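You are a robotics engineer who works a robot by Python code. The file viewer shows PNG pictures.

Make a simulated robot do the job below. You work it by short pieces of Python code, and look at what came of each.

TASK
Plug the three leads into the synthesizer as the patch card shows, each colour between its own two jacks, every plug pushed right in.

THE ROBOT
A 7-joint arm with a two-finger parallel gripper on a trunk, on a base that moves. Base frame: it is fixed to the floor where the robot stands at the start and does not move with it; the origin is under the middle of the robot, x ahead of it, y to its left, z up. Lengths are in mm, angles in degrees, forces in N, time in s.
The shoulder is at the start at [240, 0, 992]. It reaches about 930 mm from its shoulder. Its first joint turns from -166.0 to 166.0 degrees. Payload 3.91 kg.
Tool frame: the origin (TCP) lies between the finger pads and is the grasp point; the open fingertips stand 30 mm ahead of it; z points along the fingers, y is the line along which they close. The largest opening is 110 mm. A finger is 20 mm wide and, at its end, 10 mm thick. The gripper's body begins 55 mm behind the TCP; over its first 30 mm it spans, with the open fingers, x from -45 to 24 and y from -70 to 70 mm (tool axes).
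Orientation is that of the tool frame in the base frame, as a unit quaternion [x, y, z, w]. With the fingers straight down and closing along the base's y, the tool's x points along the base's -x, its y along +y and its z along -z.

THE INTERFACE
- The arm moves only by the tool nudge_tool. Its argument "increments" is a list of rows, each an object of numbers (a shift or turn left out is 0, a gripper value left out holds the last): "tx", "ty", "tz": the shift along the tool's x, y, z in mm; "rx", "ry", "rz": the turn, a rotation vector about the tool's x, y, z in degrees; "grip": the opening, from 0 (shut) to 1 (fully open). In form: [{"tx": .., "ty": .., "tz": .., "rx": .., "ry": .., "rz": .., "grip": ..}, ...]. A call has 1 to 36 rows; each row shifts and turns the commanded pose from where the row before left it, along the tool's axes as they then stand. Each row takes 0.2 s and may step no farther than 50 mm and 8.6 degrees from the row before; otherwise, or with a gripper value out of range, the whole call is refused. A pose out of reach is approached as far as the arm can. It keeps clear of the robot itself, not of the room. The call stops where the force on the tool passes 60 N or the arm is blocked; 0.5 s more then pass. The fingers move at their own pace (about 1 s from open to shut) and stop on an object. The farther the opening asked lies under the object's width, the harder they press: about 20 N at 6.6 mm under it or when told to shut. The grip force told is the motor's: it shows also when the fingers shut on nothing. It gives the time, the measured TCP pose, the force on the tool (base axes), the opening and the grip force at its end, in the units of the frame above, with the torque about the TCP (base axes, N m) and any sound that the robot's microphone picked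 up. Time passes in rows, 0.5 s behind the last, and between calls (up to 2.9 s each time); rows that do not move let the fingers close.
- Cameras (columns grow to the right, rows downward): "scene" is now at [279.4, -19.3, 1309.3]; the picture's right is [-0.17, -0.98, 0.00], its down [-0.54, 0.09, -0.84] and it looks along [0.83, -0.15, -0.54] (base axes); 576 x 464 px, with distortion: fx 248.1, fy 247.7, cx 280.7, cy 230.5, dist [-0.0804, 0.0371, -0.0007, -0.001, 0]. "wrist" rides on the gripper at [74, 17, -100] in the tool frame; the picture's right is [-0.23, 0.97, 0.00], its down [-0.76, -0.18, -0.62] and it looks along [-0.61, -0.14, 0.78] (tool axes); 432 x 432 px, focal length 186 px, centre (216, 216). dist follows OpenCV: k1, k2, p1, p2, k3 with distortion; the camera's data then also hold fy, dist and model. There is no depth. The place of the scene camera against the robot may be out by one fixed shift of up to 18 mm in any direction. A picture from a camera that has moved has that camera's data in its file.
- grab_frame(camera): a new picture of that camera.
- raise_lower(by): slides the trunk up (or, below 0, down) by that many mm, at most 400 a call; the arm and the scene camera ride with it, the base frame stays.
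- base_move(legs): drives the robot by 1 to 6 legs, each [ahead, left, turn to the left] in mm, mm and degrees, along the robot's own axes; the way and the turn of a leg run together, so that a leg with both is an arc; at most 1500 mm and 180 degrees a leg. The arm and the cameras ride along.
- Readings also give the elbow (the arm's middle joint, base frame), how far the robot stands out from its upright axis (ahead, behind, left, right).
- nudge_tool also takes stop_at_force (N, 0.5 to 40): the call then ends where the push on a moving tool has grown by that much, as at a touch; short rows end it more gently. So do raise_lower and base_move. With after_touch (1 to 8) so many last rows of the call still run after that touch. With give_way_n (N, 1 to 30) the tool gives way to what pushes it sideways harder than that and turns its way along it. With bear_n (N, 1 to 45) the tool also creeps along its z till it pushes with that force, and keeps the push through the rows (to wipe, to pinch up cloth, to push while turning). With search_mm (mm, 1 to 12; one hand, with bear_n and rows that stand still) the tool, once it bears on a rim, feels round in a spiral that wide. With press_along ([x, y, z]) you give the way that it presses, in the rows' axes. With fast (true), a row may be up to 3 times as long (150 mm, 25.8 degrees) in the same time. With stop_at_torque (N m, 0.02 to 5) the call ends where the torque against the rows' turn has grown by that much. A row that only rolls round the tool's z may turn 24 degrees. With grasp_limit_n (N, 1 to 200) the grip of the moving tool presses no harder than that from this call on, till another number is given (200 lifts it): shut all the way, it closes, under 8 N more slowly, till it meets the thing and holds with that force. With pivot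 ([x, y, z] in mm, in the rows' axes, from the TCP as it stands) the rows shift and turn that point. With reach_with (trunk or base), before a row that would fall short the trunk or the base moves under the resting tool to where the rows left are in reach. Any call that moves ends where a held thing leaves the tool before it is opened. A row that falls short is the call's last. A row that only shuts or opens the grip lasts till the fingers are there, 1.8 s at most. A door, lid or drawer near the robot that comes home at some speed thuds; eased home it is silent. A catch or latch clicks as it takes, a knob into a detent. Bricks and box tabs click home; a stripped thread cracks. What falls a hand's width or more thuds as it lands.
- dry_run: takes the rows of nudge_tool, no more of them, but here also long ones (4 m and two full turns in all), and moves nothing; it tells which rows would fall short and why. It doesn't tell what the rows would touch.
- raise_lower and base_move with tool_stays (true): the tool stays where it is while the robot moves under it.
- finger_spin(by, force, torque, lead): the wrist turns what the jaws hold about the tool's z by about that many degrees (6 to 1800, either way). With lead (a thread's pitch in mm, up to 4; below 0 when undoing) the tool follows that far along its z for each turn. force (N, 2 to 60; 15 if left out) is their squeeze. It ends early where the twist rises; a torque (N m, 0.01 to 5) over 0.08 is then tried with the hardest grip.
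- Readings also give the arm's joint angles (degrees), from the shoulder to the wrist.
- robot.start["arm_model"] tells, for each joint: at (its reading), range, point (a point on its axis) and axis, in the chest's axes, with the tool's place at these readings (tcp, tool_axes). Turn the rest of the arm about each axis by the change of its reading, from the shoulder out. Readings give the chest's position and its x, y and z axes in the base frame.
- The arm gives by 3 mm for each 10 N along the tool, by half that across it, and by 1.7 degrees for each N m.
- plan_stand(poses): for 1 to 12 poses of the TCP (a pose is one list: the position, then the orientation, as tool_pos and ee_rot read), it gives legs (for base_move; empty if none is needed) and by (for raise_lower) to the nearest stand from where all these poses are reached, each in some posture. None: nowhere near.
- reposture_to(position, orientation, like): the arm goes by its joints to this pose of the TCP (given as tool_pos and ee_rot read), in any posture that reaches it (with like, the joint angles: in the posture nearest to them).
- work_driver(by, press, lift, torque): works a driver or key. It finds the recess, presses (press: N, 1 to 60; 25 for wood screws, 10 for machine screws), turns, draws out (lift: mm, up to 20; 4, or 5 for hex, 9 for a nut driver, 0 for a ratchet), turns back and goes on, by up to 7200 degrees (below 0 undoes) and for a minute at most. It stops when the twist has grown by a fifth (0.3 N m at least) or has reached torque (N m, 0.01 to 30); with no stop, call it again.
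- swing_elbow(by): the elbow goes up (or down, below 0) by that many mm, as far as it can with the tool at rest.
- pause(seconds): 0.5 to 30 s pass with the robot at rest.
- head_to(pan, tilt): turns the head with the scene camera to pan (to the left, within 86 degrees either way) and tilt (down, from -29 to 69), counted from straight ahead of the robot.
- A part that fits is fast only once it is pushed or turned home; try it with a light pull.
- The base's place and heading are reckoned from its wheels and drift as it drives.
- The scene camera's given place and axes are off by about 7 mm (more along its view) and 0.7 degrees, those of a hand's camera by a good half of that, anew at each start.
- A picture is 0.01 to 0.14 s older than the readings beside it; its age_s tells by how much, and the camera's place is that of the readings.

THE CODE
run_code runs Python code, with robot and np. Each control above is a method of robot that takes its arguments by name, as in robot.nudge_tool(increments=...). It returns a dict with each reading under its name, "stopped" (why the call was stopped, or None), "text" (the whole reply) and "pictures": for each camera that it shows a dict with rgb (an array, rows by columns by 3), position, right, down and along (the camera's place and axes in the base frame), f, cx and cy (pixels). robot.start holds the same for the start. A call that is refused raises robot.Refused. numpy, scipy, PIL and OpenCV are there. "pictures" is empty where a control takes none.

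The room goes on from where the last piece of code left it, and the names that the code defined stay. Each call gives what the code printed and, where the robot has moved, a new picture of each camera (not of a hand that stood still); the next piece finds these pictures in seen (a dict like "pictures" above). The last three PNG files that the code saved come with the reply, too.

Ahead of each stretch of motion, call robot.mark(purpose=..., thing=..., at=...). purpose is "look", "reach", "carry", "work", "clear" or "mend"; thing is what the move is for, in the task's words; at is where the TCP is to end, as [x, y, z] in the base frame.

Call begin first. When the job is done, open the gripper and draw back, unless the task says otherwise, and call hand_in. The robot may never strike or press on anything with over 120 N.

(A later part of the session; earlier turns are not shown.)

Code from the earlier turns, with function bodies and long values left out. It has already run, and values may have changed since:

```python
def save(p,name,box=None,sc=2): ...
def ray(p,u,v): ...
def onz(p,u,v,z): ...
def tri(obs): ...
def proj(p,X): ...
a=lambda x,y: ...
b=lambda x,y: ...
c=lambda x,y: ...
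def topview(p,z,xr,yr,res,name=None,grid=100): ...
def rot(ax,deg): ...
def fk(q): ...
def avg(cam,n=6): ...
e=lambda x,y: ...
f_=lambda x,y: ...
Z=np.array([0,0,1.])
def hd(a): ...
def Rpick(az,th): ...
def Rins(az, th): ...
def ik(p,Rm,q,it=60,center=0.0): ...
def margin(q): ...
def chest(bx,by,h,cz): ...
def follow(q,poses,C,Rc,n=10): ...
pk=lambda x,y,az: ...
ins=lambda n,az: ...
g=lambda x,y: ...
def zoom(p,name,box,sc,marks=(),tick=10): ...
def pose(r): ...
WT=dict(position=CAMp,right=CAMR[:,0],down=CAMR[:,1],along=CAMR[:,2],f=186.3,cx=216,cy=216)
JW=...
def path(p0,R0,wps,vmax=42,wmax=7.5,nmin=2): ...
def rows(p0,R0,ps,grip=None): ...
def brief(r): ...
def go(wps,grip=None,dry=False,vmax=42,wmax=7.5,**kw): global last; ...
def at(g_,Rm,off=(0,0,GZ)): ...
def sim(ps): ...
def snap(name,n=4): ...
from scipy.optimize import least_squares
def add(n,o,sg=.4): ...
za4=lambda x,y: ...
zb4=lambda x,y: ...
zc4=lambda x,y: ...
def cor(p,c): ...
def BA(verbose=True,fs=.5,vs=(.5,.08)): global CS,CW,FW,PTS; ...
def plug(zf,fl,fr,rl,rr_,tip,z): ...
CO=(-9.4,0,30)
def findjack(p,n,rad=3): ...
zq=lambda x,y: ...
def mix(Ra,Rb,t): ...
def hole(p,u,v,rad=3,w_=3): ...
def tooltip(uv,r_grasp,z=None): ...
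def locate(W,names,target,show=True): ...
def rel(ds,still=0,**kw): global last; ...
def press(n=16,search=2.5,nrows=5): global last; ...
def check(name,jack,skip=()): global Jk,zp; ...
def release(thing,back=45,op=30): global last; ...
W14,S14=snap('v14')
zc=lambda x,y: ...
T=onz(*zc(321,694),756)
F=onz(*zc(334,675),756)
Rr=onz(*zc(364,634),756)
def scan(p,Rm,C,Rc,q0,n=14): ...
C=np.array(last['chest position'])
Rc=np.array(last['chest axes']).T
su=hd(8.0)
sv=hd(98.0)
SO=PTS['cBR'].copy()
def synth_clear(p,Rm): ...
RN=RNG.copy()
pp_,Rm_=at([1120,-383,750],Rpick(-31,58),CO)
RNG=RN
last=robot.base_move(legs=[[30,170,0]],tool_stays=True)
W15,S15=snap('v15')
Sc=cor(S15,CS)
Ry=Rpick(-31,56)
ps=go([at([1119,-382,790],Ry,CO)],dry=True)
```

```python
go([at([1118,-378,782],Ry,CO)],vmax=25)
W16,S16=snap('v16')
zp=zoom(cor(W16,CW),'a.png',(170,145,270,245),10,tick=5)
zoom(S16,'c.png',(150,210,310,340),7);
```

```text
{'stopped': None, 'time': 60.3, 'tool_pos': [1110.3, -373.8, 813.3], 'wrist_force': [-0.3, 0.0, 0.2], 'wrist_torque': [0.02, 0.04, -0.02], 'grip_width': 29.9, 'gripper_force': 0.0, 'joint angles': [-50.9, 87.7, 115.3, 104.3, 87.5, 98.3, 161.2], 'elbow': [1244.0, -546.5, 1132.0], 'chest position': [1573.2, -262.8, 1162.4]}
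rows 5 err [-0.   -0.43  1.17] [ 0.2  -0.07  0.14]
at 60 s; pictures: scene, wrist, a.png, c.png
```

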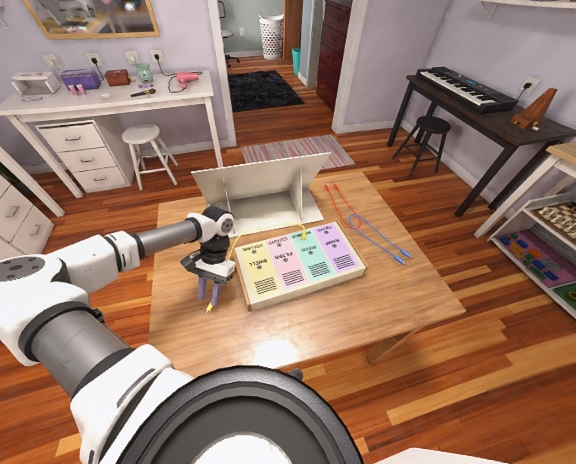

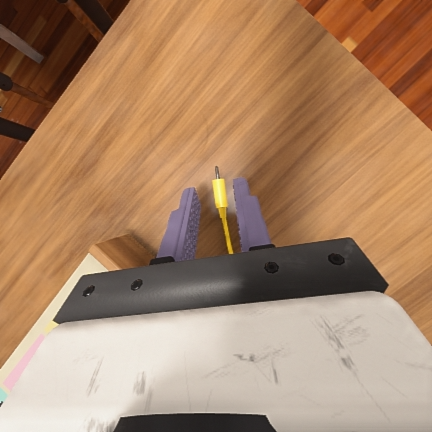

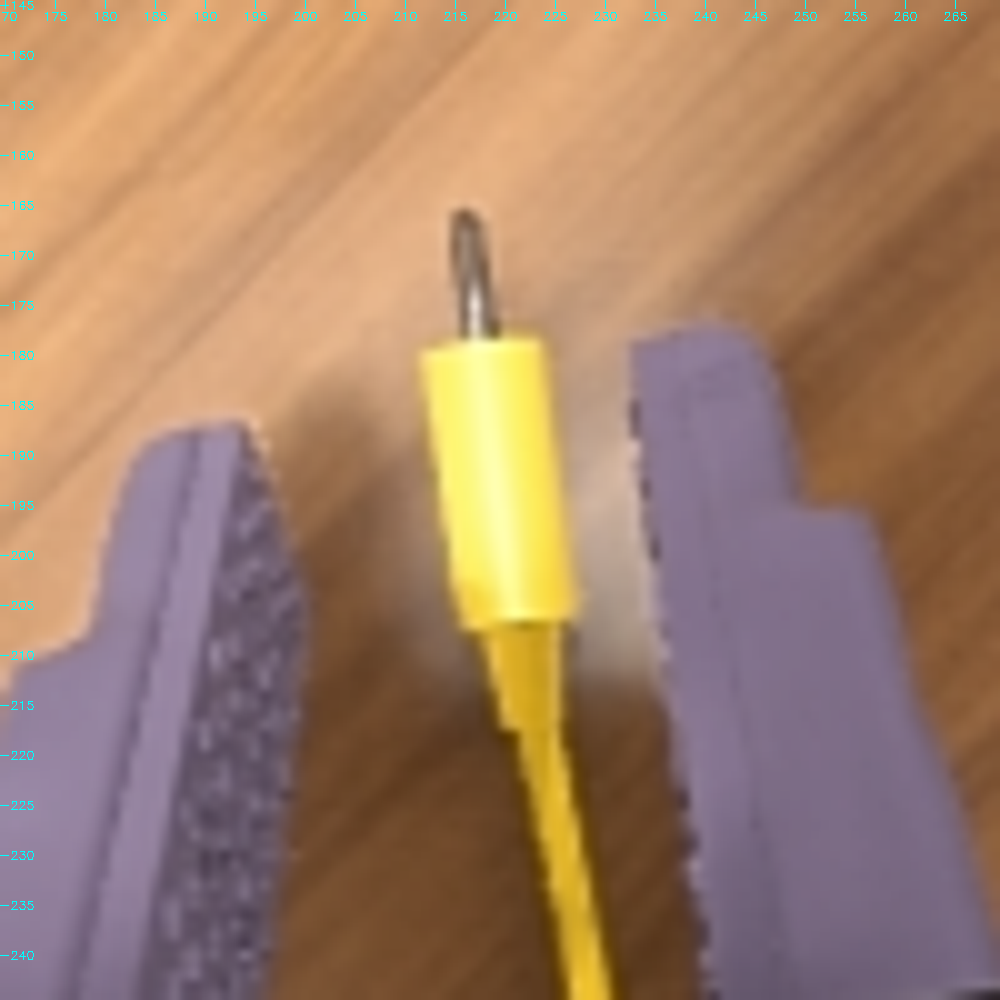

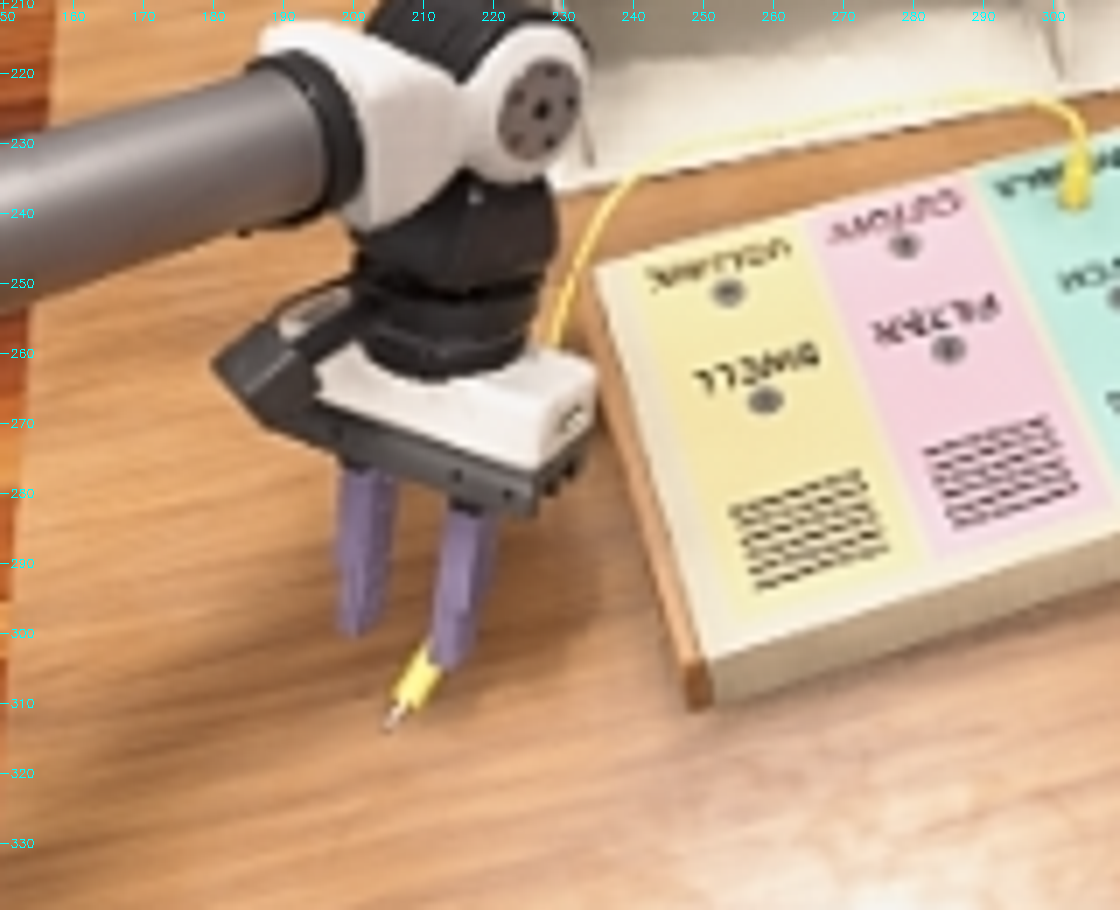

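```python
F,Rr,T,az=plug(zp,(419,353),(544,338),(461,631),(581,615),(464,210),756)
print('cam',cor(W16,CW)['position'], tri([(cor(W15,CW),120+858/7-.5,160+62/7-.5),zp(464,210)]))
def descend(F,az,th,back,z=749.3):
    Ry=Rpick(az,th); G=F-back*hd(az)
    p,Rm=pose(last); 
    ps=path(p,Rm,[at([G[0],G[1],756],Ry,CO)],5,3)+[at([G[0],G[1],zz],Ry,CO) for zz in np.linspace(756,z,5)[1:]]
    return ps
def run(ps,**kw):
    global last
    last=robot.nudge_tool(increments=rows(*pose(last),ps),**kw); brief(last); p,Rm=pose(last); print('corner',p+Rm@CO,'err',p-ps[-1][0])
run(descend(F,az,56,21),stop_at_force=3)
W17,S17=snap('v17')
zp=zoom(cor(W17,CW),'a.png',(170,140,270,240),10,tick=5)
```

```text
front [1135.64 -392.42  756.  ] rear [1112.47 -377.4   756.  ] tip [1146.63 -399.78  756.  ] dia 12.5 12.1 len 27.6 pin 13.2 az -32.9 -33.2
cam [1106.41 -396.82  940.86] (array([1148.8 , -399.43,  743.37]), [0.8, 0.8])
{'stopped': "stopped in row 10: the force on the tool changed by as much as was asked; the commanded pose now lies on the row's line, as far along as the tool got", 'time': 63.1, 'tool_pos': [1110.7, -375.9, 779.9], 'wrist_force': [0.5, 0.2, 0.5], 'wrist_torque': [-0.07, -0.01, 0.04], 'grip_width': 29.9, 'gripper_force': 0.0, 'joint angles': [-49.4, 85.6, 118.4, 102.2, 91.0, 96.1, 163.2], 'elbow': [1237.8, -542.1, 1115.3], 'chest position': [1573.3, -262.7, 1162.3]}
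  > stopped in row 10: the force on the tool changed by as much as was asked; the commanded pose now lies on the row's line, as far along as the tool got
corner [1118.22 -380.98  749.8 ] err [0.14 0.09 0.47]
at 63 s; pictures: scene, wrist, a.png
```

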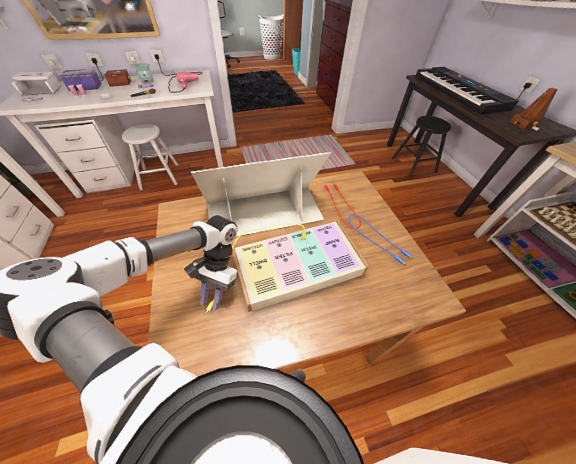

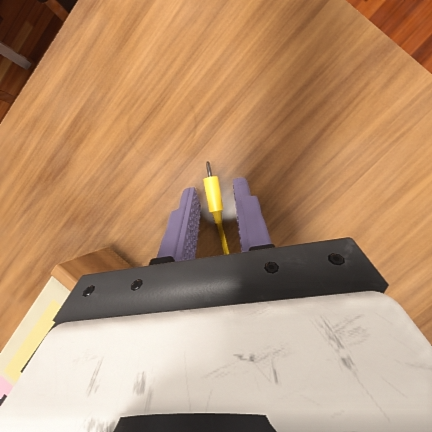

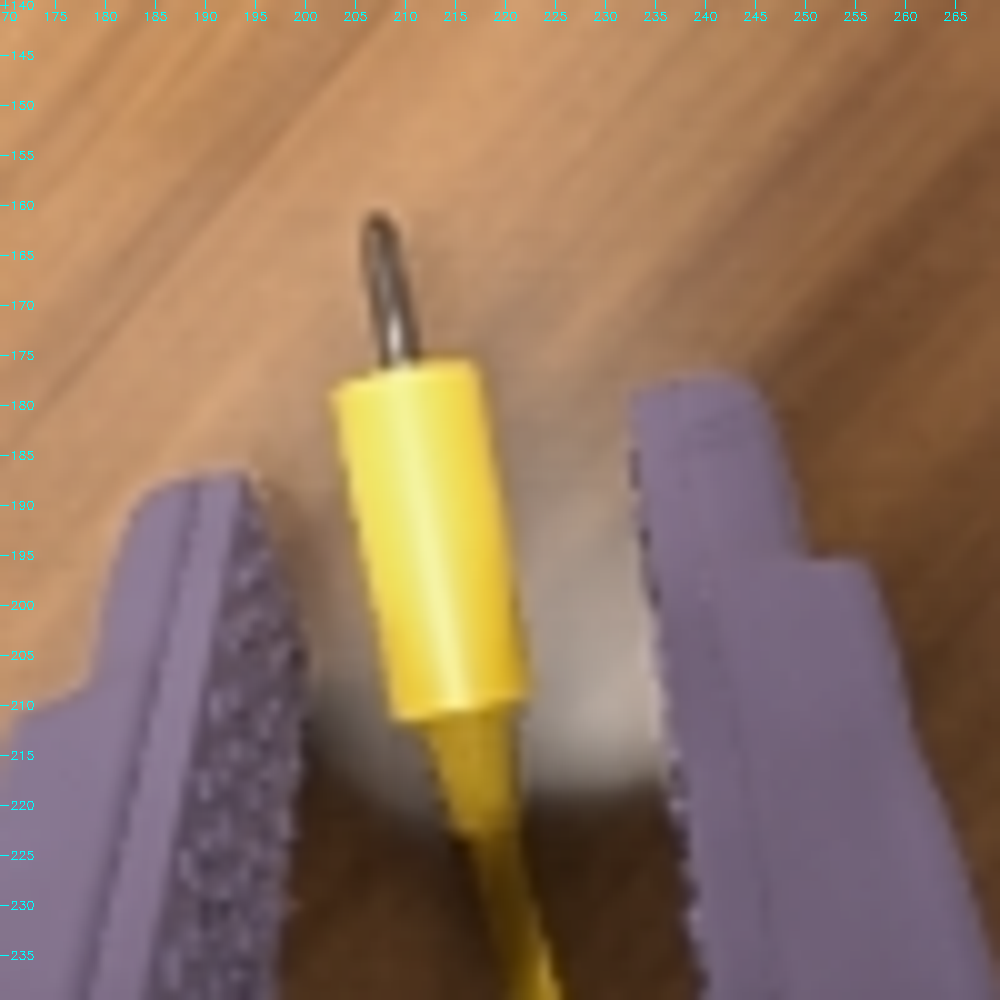

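```python
last=robot.nudge_tool(increments=[{'grip':0}]); brief(last)
W18,S18=snap('v18')
zp=zoom(W18,'a.png',(185,150,255,240),11,marks=[],tick=5)
TIP=tooltip((209,160),last); print(TIP)
p,Rm=pose(last); Ri=Rins(2,56); Jk=PTS['PITCH']
wp=[at([1142,-375,830],mix(Rm,Ri,.06),TIP),at([1175,-130,975],mix(Rm,Ri,.4),TIP),at([1150,135,915],mix(Rm,Ri,.75),TIP),at([1090,15,865],mix(Rm,Ri,.92),TIP),at(Jk+[0,0,40],Ri,TIP)]
ps=go(wp,dry=True,vmax=35,wmax=6); sim(ps)
print([round(float(np.linalg.norm(p_+R_@[0,0,20]-PTS['WOBBLE']-[0,0,40]))) for p_,R_ in ps])
```

```text
{'stopped': None, 'time': 63.9, 'tool_pos': [1110.7, -376.0, 779.9], 'wrist_force': [0.6, 0.2, 0.5], 'wrist_torque': [0.01, 0.01, 0.0], 'grip_width': 10.9, 'gripper_force': 19.8, 'joint angles': [-49.4, 85.6, 118.5, 102.2, 91.0, 96.1, 163.2], 'elbow': [1238.3, -542.0, 1117.6], 'chest position': [1573.2, -262.7, 1162.3]}
  > mean force: [-0.25, 0.0, -0.11]
[22.7  -0.53 44.3 ]
30 every row is in reach
2 True [-51.  92. 113. 110.  86.  96. 158.] tcp [1107. -358.  847.] wrist [1023. -300. 1025.] elb [1244. -551. 1164.]
5 True [-53.  98. 103. 121.  81.  94. 146.] tcp [1116. -308.  919.] wrist [1059. -261. 1110.] elb [1251. -553. 1207.]
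8 True [-48. 102.  92. 130.  77.  92. 128.] tcp [1139. -228.  983.] wrist [1112. -194. 1183.] elb [1233. -531. 1235.]
11 True [-37. 104.  85. 133.  78.  91. 109.] tcp [1156. -140. 1018.] wrist [1162. -115. 1221.] elb [1188. -475. 1251.]
14 True [-19. 104.  88. 129.  88.  90.  91.] tcp [1157.  -41. 1014.] wrist [1199.  -26. 1214.] elb [1141. -381. 1251.]
17 True [  2. 103.  94. 119. 100.  92.  77.] tcp [1156.   75.  993.] wrist [1235.   84. 1182.] elb [1120. -255. 1238.]
20 True [ 14. 101. 102. 112. 112.  94.  66.] tcp [1156.  138.  966.] wrist [1269.  143. 1138.] elb [1129. -180. 1225.]
23 True [  8. 101. 110. 122. 125.  94.  55.] tcp [1134.   75.  932.] wrist [1274.   79. 1082.] elb [1121. -217. 1222.]
26 True [ -3. 102. 120. 130. 141.  93.  47.] tcp [1090.  -13.  900.] wrist [1251.   -8. 1028.] elb [1116. -286. 1217.]
29 True [-10. 102. 127. 129. 152.  90.  46.] tcp [1047.  -63.  883.] wrist [1217.  -57.  997.] elb [1121. -331. 1213.]
[351, 341, 329, 318, 306, 294, 284, 275, 269, 265, 262, 259, 253, 248, 246, 250, 260, 272, 286, 295, 299, 290, 264, 229, 193, 163, 135, 107, 85, 75]
at 64 s; pictures: scene, wrist, a.png
```

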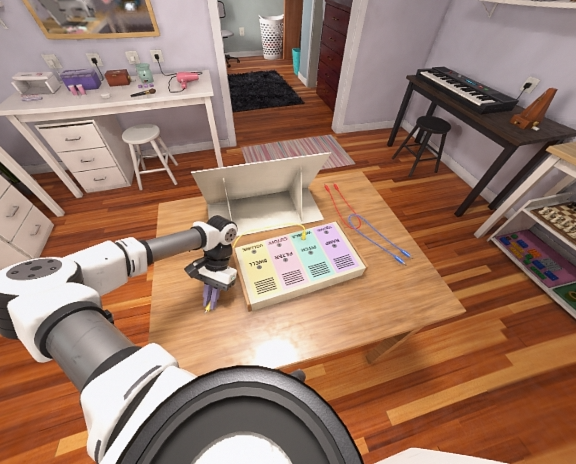

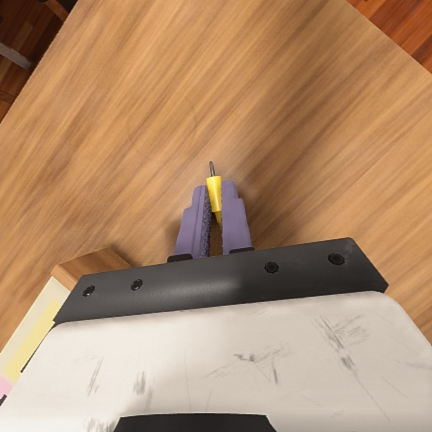

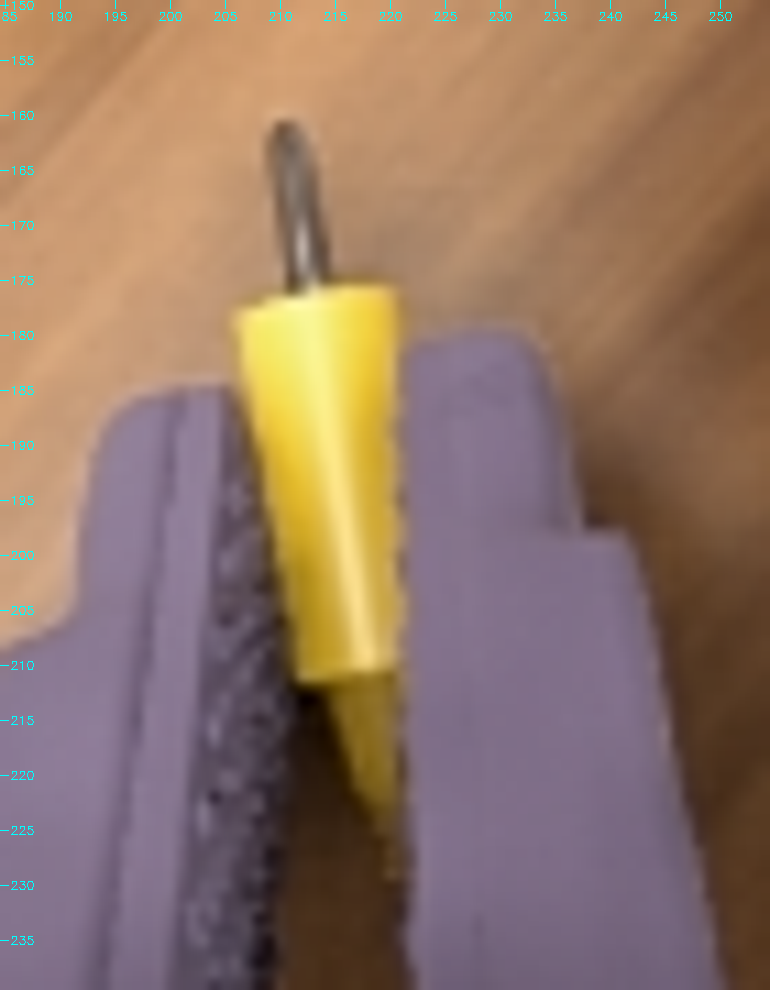

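```python
TIP=tooltip((210.4,160.5),last); print(TIP)
robot.mark(purpose="carry",thing="second yellow plug to the PITCH jack, slack laid clear of the free jacks",at=[float(x) for x in at(Jk-[0,0,13],Ri,TIP)[0]])
wp=[at([1142,-378,830],mix(Rm,Ri,.06),TIP),at([1190,-130,1000],mix(Rm,Ri,.4),TIP),at([1160,145,920],mix(Rm,Ri,.75),TIP)]
go(wp,vmax=35,wmax=6)
W19,S19=snap('v19')
zoom(S19,'c.png',(220,170,420,330),5);
```

```text
[22.18  0.52 43.95]
{'stopped': None, 'time': 68.5, 'tool_pos': [1166.6, 148.5, 971.1], 'wrist_force': [0.7, -0.2, -0.3], 'wrist_torque': [0.03, 0.0, 0.01], 'grip_width': 10.9, 'gripper_force': 20.2, 'joint angles': [17.3, 106.0, 104.9, 111.3, 108.5, 90.2, 62.5], 'elbow': [1140.6, -165.9, 1252.1], 'chest position': [1573.2, -262.7, 1162.7]}
rows 21 err [ 0.05 -1.03  2.51] [0.42 0.02 0.  ]
at 69 s; pictures: scene, wrist, c.png
```

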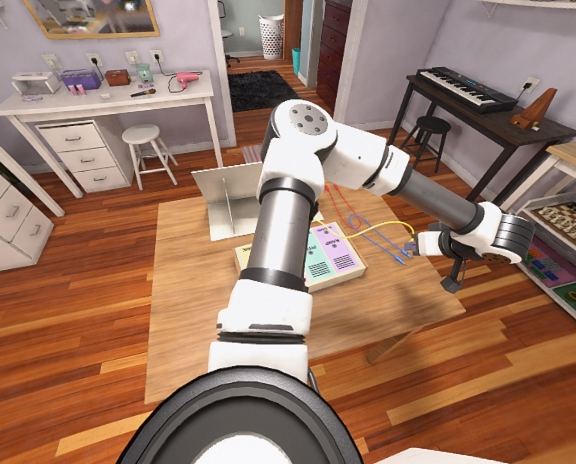

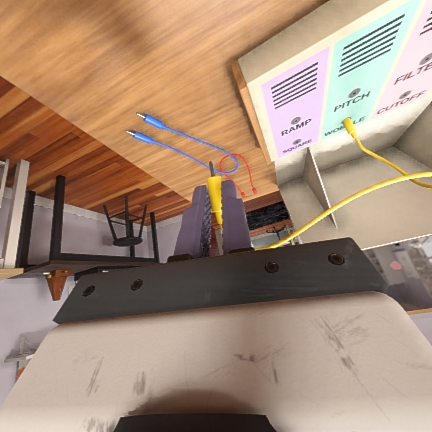

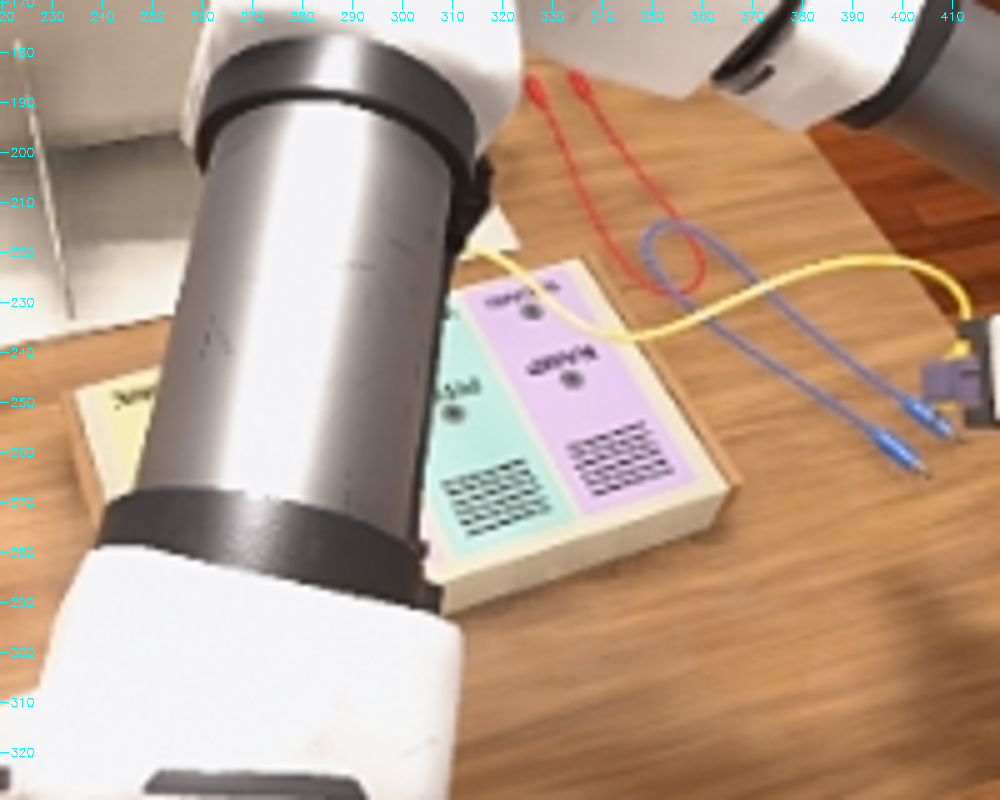

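```python
go([at([1105,45,860],mix(Rm,Ri,.92),TIP),at(Jk+[0,0,35],Ri,TIP)],vmax=30,wmax=6)
W20,S20=snap('v20')
zoom(S20,'c.png',(220,170,420,330),5);
zoom(cor(W20,CW),'a.png',(0,60,432,280),3.2,marks=[PTS[n] for n in JW]);
```

```text
{'stopped': None, 'time': 71.0, 'tool_pos': [1046.9, -62.4, 877.6], 'wrist_force': [-0.3, -0.2, -0.2], 'wrist_torque': [0.03, -0.03, -0.04], 'grip_width': 10.9, 'gripper_force': 20.4, 'joint angles': [-3.8, 106.9, 132.3, 128.7, 149.4, 86.1, 39.1], 'elbow': [1122.5, -295.8, 1241.7], 'chest position': [1573.2, -262.8, 1162.4]}
rows 10 err [ 0.05 -0.09  0.51] [-0.32  0.2  -0.15]
at 72 s; pictures: scene, wrist, c.png, a.png
```

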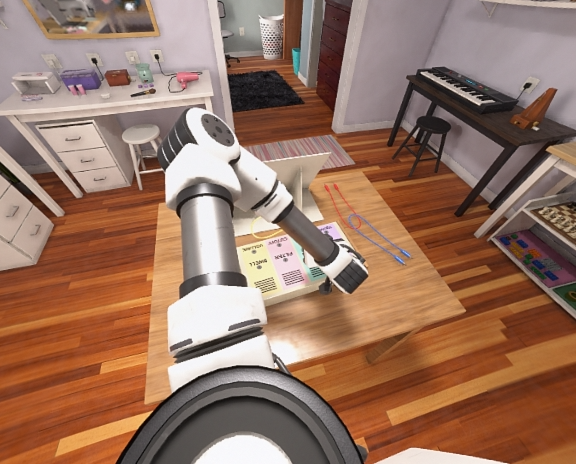

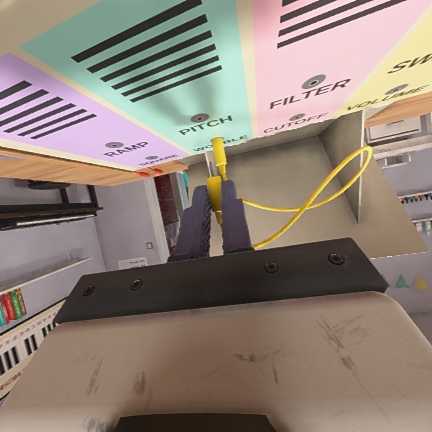

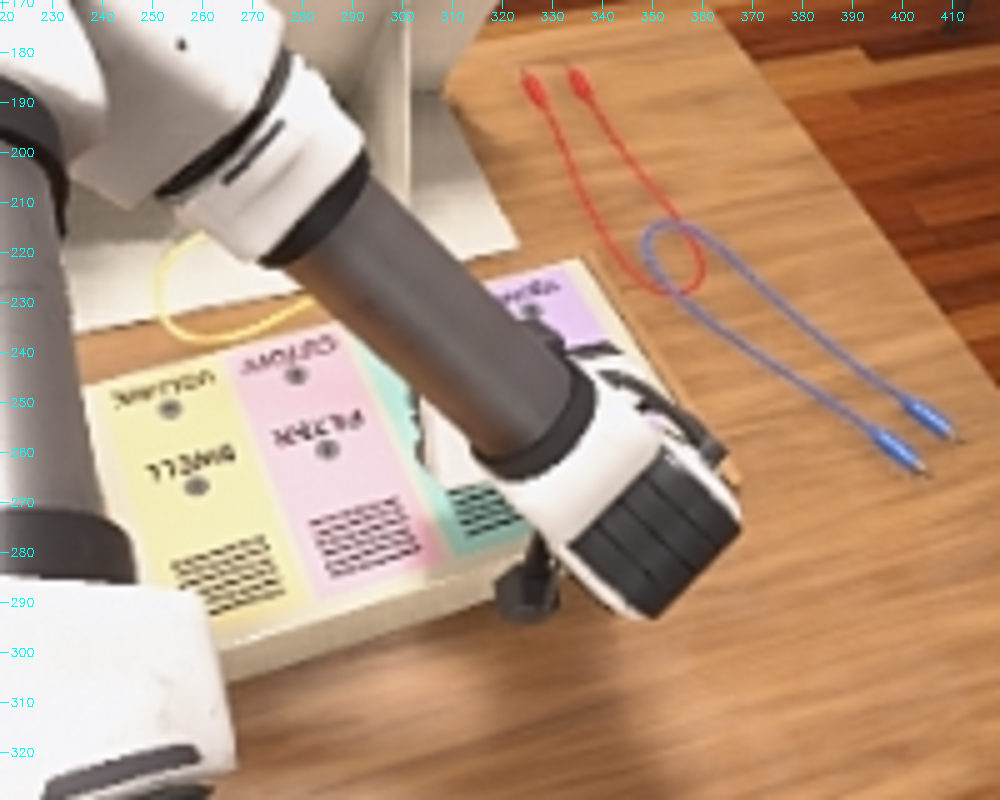

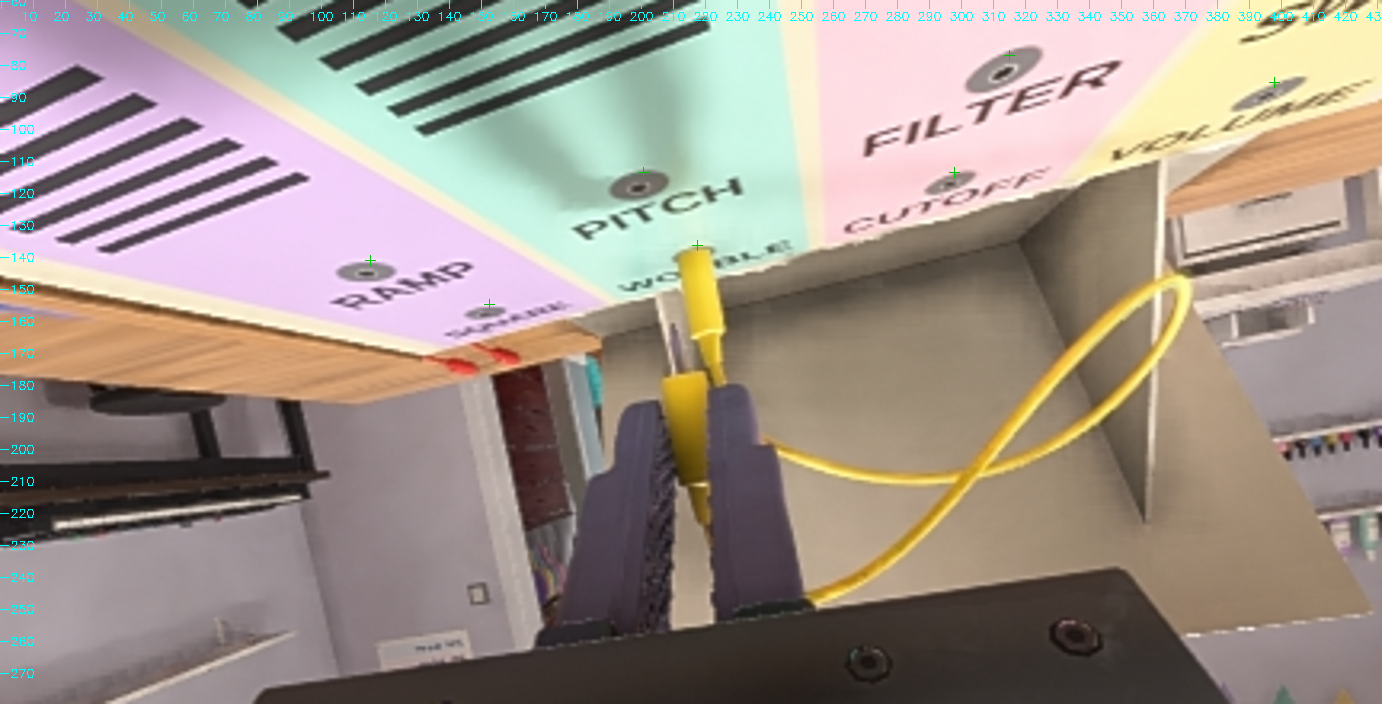

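```python
PTS0={k:v.copy() for k,v in PTS.items()}
def refit(W,guess):
    global PTS
    ob={n:hole(W,u,v,2,3)[1:] for n,(u,v) in guess.items()}; c0=PTS0['PITCH']
    tf=lambda x,P:c0+rot(Z,x[3])@(P-c0)+x[:3]
    def res(x):
        q=cor(W,CW+np.r_[0,0,0,x[4:],0]); return np.r_[np.concatenate([(proj(q,tf(x,PTS0[n]))-ob[n])/.3 for n in ob]),x/[8,8,2,.6,.12,.12,.12]]
    so=least_squares(res,np.zeros(7),loss='soft_l1',f_scale=2); print('drift',so.x,'res',res(so.x)[:-7]*.3)
    PTS={k:tf(so.x,v) for k,v in PTS0.items()}
refit(W20,dict(PITCH=(199,118),RAMP=(114,144),SQUARE=(151,157),FILTER=(313,82),CUTOFF=(297,117),VOLUME=(396,89)))
Jk=PTS['PITCH'];p,Rm=pose(last);print(Jk,p+Rm@TIP)
pf,Rf=at(Jk-[0,0,14],Ri,TIP)
for n,X in dict(cam=cor(WT,CW)['position'],camlow=(97,17,-105),body=(24,0,-55),fing=(10,0,30)).items(): print(n,pf+Rf@X,((pf+Rf@X-PTS['cBR'])@su).round())
zoom(W20,'a.png',(185,135,255,225),11,marks=[(210.4,160.5)],tick=5);
```

```text
drift [-0.33  1.71  3.11 -0.06 -0.02  0.    0.04] res [ 0.17 -0.27  0.28 -0.14 -0.57  0.31 -0.24  0.04 -0.06  0.11  0.2   0.01]
[1022.51  -61.96  802.23] [1022.74  -63.93  834.73]
cam [1175.6   -75.14  822.75] 46.0
camlow [1188.31  -72.66  809.5 ] 59.0
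body [1105.5   -58.54  842.06] -21.0
fing [1027.25  -61.27  806.13] -99.0
at 72 s; pictures: a.png
```

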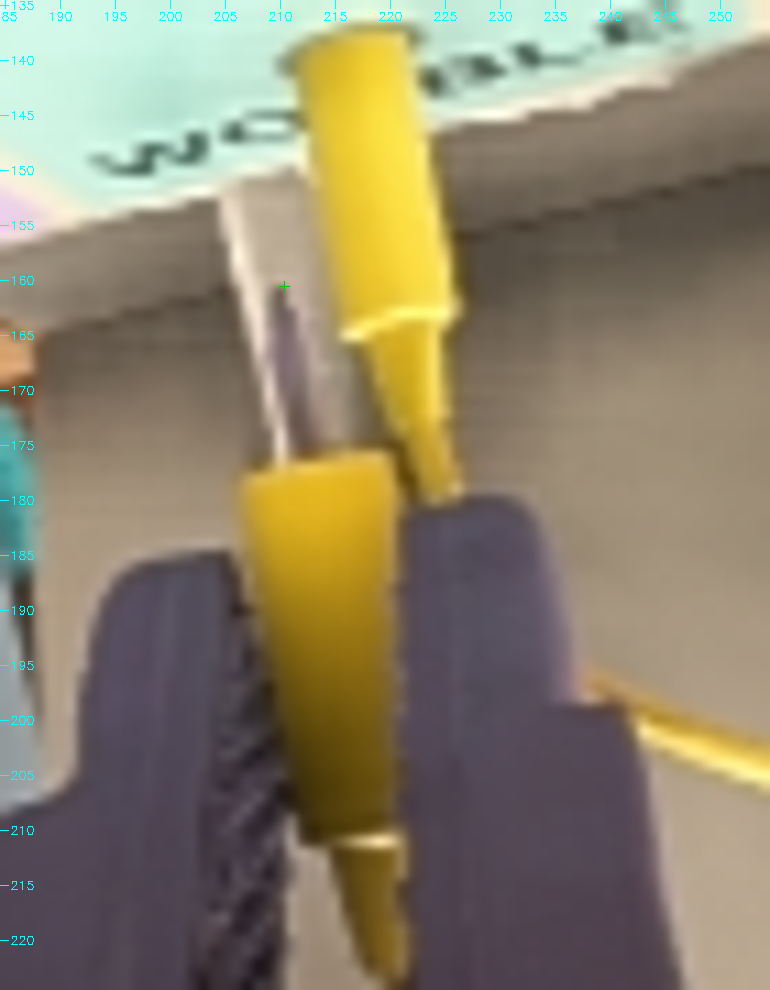

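```python
go([at(Jk+[0,0,3],Ri,TIP)],vmax=9)
W21,S21=check('v21','PITCH',skip=['WOBBLE'])
zoom(cor(W21,CW),'b.png',(90,100,432,220),4,marks=[PTS[n] for n in JW]);
```

```text
{'stopped': None, 'time': 72.9, 'tool_pos': [1047.0, -62.1, 846.9], 'wrist_force': [-0.4, -0.2, -0.3], 'wrist_torque': [0.02, 0.01, 0.0], 'grip_width': 10.9, 'gripper_force': 20.0, 'joint angles': [-2.3, 102.9, 135.2, 125.9, 152.5, 86.4, 37.5], 'elbow': [1115.8, -289.9, 1218.7], 'chest position': [1573.2, -262.7, 1162.5]}
rows 4 err [ 0.48 -1.5  -1.3 ] [ 0.1   0.11 -0.1 ]
view corr [-0.42  0.89 -0.77  0.07 -0.11  0.03] {'SQUARE': (array([160.3, 186.9]), array([-1.9, -5.5])), 'RAMP': (array([123.3, 176.6]), array([0.3, 0.3])), 'CUTOFF': (array([303.8, 147.2]), array([-0.1,  0.5])), 'FILTER': (array([322.9, 126.5]), array([0.2, 0.1])), 'VOLUME': (array([403.1, 124.8]), array([-0. , -0.3]))}
jack [1022.8   -63.01  799.69] tip [1022.91  -63.34  803.98] d [-0.11  0.33 -4.29]
at 73 s; pictures: scene, wrist, a.png, b.png
```

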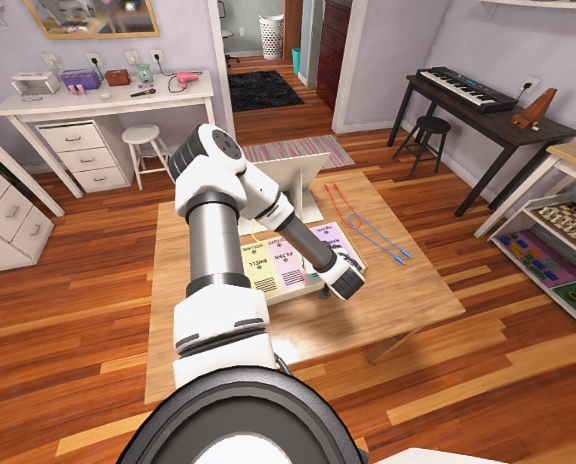

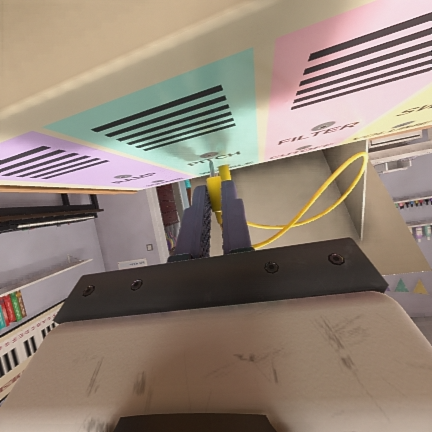

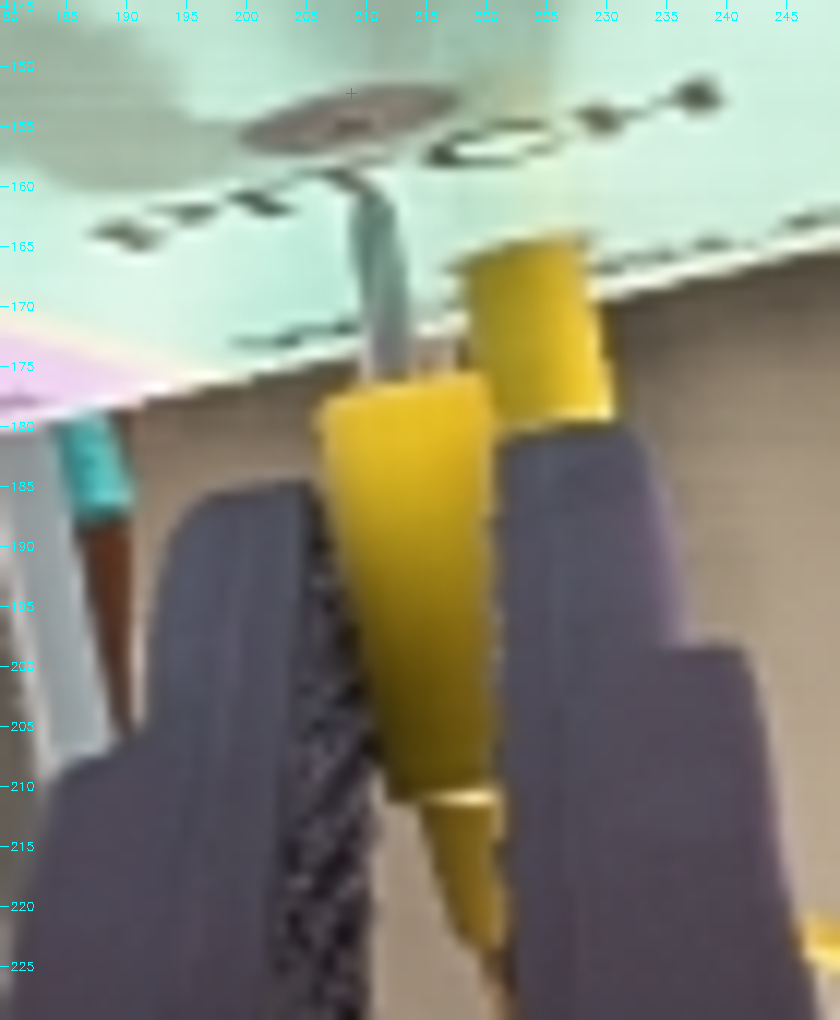

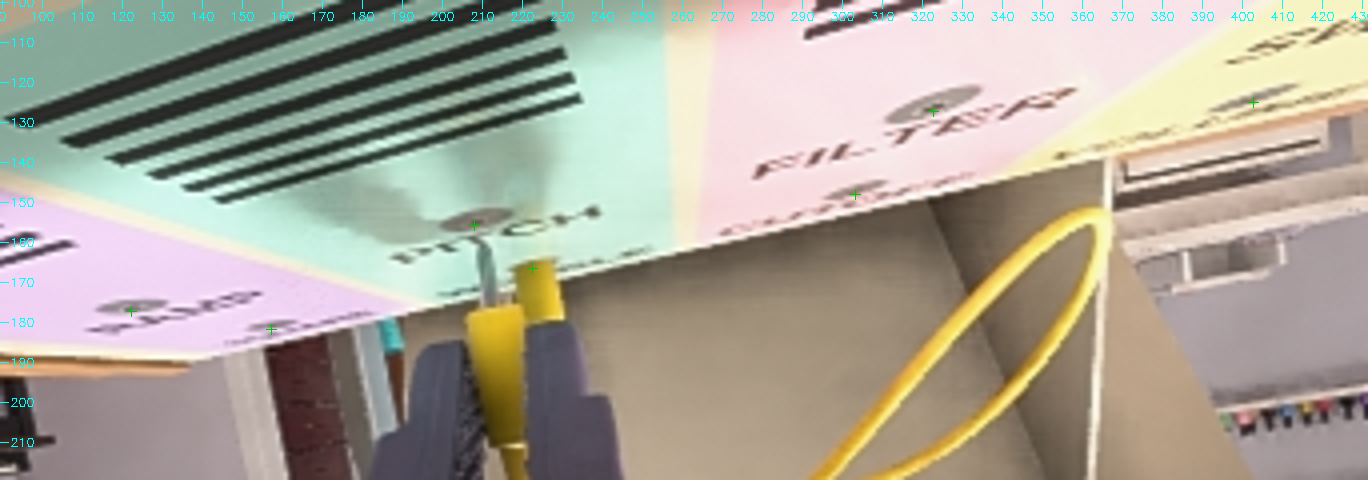

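```python
robot.mark(purpose="work",thing="push the yellow plug into PITCH",at=[float(x) for x in at(Jk-[0,0,14],Ri,TIP)[0]])
rel([[-.1,.3,-1.5]]+[[0,0,-1.5]]*5,stop_at_force=4)
press(16,3)
W22,S22=snap('v22');zoom(W22,'a.png',(170,145,260,235),11,tick=5);
```

```text
{'stopped': "stopped in row 6: the force on the tool changed by as much as was asked; the commanded pose now lies on the row's line, as far along as the tool got", 'time': 74.6, 'tool_pos': [1047.2, -60.2, 842.8], 'wrist_force': [0.4, 0.1, 1.1], 'wrist_torque': [-0.05, -0.02, 0.0], 'grip_width': 10.9, 'gripper_force': 20.2, 'joint angles': [-2.1, 102.4, 135.6, 125.5, 153.0, 86.4, 37.3], 'elbow': [1115.7, -286.3, 1213.4], 'chest position': [1573.3, -262.7, 1162.4]}
  > stopped in row 6: the force on the tool changed by as much as was asked; the commanded pose now lies on the row's line, as far along as the tool got
tip [1023.15  -61.44  799.86]
{'stopped': 'stopped in row 5: it sank and bears again, or is held from two sides; the commanded pose is now the measured one', 'time': 79.2, 'tool_pos': [1048.4, -59.7, 828.0], 'wrist_force': [1.6, -1.2, 3.7], 'wrist_torque': [-0.04, 0.03, 0.0], 'grip_width': 10.8, 'gripper_force': 19.7, 'joint angles': [-0.3, 99.6, 137.7, 123.9, 155.5, 89.4, 35.3], 'elbow': [1112.4, -280.9, 1196.3], 'chest position': [1573.6, -263.0, 1162.3]}
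  > mean force: [1.15, -0.49, 6.68]
  > the tool went since the first touch: [2.4, 0.0, -14.5]
  > heard: snap
  > stopped in row 5: it sank and bears again, or is held from two sides; the commanded pose is now the measured one
tip [1022.62  -61.08  786.08]
at 79 s; pictures: scene, wrist, a.png
```

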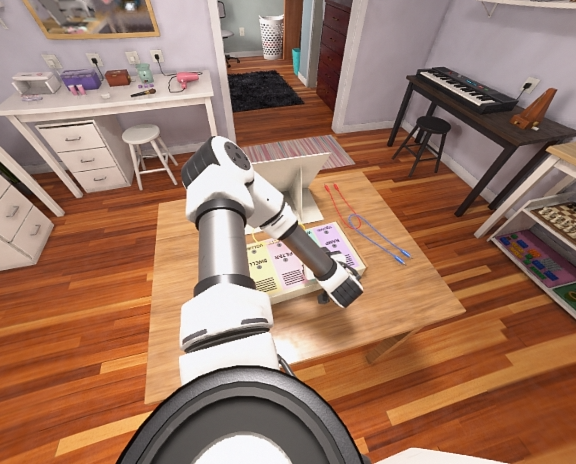

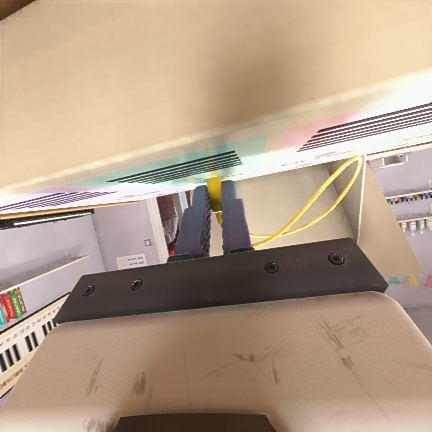

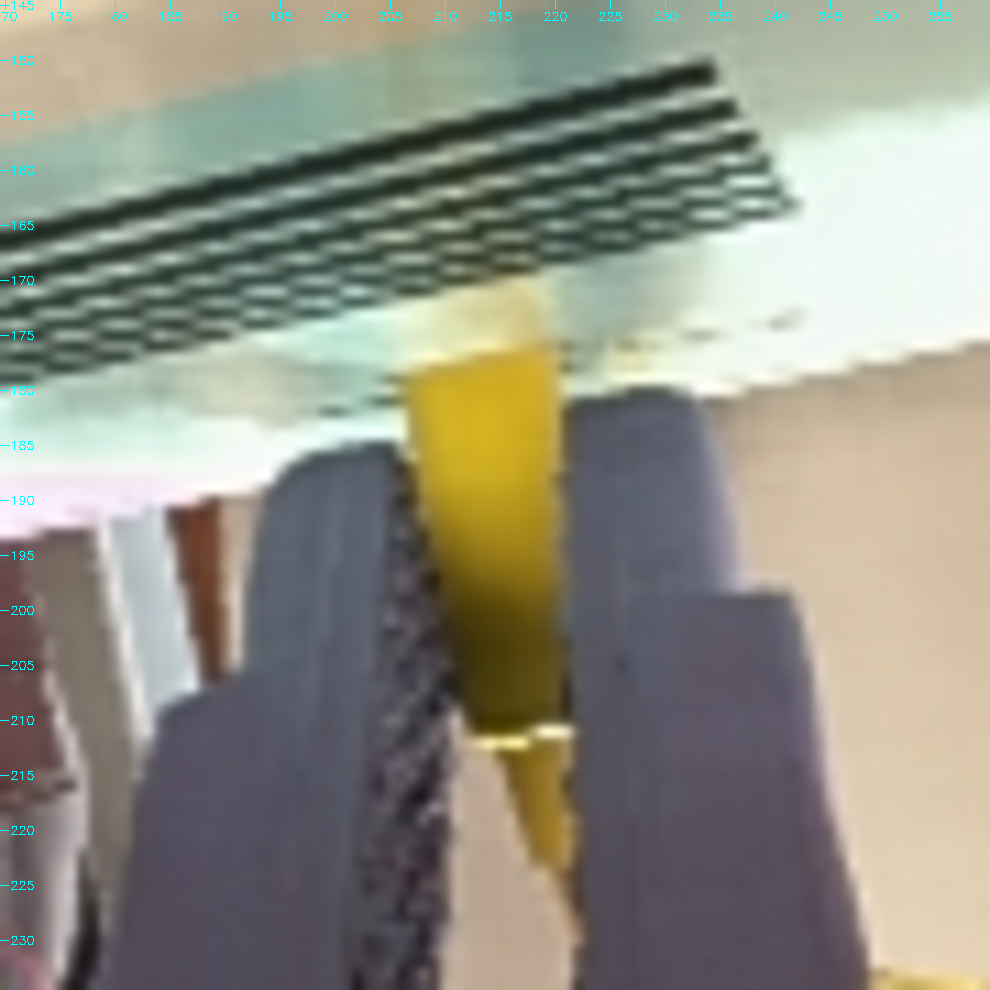

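```python
release("yellow plug in PITCH",back=50)
W23,S23=snap('v23'); zoom(W23,'b.png',(100,100,400,260),4)
def pkc(x,y,az,th=37,z=750): return at([x,y,z],Rpick(az,th),CO)
def insc(n,az,th=37,z=18): return at(PTS[n]+[0,0,z],Rins(az,th),CO)
poses=[('b1up',*pkc(1082,225,28,37,830)),('b1',*pkc(1082,225,28)),('CUT',*insc('CUTOFF',8)),('b2',*pkc(1060,245,80)),('SW',*insc('SWELL',0)),('mid',*insc('SQUARE',80,20,150)),('r1',*pkc(690,100,182)),('SQ',*insc('SQUARE',80)),('r2',*pkc(690,140,170)),('SQ',*insc('SQUARE',80,20,150)),('FIL',*insc('FILTER',10))]
for bx,by in [(1705,-30),(1700,20),(1695,70)]:
    C,Rc=chest(bx,by,184.9,1162); print(bx,by)
    for o in follow(last['joint angles'],poses,C,Rc): print('  ',*o)
```

```text
{'stopped': None, 'time': 80.8, 'tool_pos': [1092.5, -58.9, 854.3], 'wrist_force': [0.1, 0.1, -0.8], 'wrist_torque': [0.0, 0.0, 0.04], 'grip_width': 30.1, 'gripper_force': 0.1, 'joint angles': [0.6, 101.0, 135.1, 131.3, 152.5, 96.3, 33.3], 'elbow': [1115.8, -272.9, 1206.3], 'chest position': [1573.2, -262.8, 1162.4]}
1705 -30
   b1up True True 16 [-17.  73.  97.  78.  53.  87. 100.] [1135. -144. 1051.]
   b1 True True 29 [-13.  69. 102.  69.  53.  84. 109.] [1139. -121. 1023.]
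   CUT True True 17 [-73.  81. 113. 126. 147.  63. 107.] [1361. -389. 1091.]
   b2 True True 22 [-41.  47.  96.  98.  91.  57.  58.] [1260. -212.  912.]
   SW True True 15 [-95.  82. 115. 131. 141.  49. 130.] [1494. -406. 1100.]
   mid True True 13 [-27. 100.  98.  99.  92.  97.  34.] [1147. -210. 1222.]
   r1 True True 5 [-11.  69. 100.  56. 159.  44. -80.] [1135. -106. 1028.]
   SQ True True 18 [-13.  93. 117.  91. 104.  96.  25.] [1114. -134. 1165.]
   r2 True True 8 [-10.  67.  96.  55. 156.  35. -66.] [1138. -102. 1018.]
   SQ True True 19 [-27. 101.  99.  99.  91.  96.  34.] [1147. -208. 1228.]
   FIL True True 10 [-74.  90. 121. 136. 154.  63.  91.] [1365. -397. 1142.]
1700 20
   b1up True True 15 [-24.  74.  99.  83.  52.  88. 102.] [1143. -136. 1057.]
   b1 True True 29 [-21.  69. 105.  74.  54.  84. 110.] [1145. -114. 1027.]
   CUT True True 19 [-81.  79. 111. 125. 145.  59. 117.] [1402. -348. 1081.]
   b2 True True 23 [-50.  48.  99. 101.  88.  60.  62.] [1280. -194.  916.]
   SW True True 19 [-99.  83. 114. 127. 134.  44. 141.] [1518. -353. 1105.]
   mid True True 15 [-35. 100.  97. 103.  94.  97.  38.] [1164. -199. 1221.]
   r1 True True 2 [-19.  66.  97.  62. 162.  44. -75.] [1147.  -99. 1012.]
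   SQ True True 15 [-21.  94. 117.  96. 107.  95.  27.] [1123. -128. 1168.]
   r2 True True 7 [-18.  64.  93.  61. 157.  36. -60.] [1150.  -95. 1003.]
   SQ True True 19 [-34. 101.  98. 103.  93.  96.  38.] [1165. -197. 1229.]
   FIL True True 12 [-84.  88. 119. 134. 151.  58. 103.] [1421. -358. 1129.]
1695 70
   b1up True True 15 [-31.  75. 102.  87.  52.  89. 105.] [1154. -124. 1064.]
   b1 True True 27 [-28.  71. 108.  78.  54.  86. 112.] [1154. -103. 1033.]
   CUT True True 24 [-87.  78. 110. 122. 140.  55. 126.] [1434. -301. 1076.]
   b2 True True 25 [-57.  49. 102. 103.  85.  62.  67.] [1300. -172.  923.]
   SW True True 22 [-102.   86.  114.  122.  125.   38.  150.] [1527. -303. 1123.]
   mid True True 18 [-42. 100.  96. 106.  96.  96.  42.] [1186. -184. 1219.]
   r1 True True 1 [-26.  63.  93.  66. 163.  43. -68.] [1164.  -84.  996.]
   SQ True True 14 [-28.  94. 117. 100. 110.  94.  29.] [1136. -120. 1170.]
   r2 True True 8 [-25.  61.  90.  65. 156.  35. -52.] [1165.  -79.  989.]
   SQ True True 20 [-41. 101.  98. 106.  94.  95.  42.] [1186. -182. 1228.]
   FIL True True 14 [-92.  85. 117. 132. 147.  53. 115.] [1467. -309. 1117.]
at 81 s; pictures: scene, wrist, b.png
```

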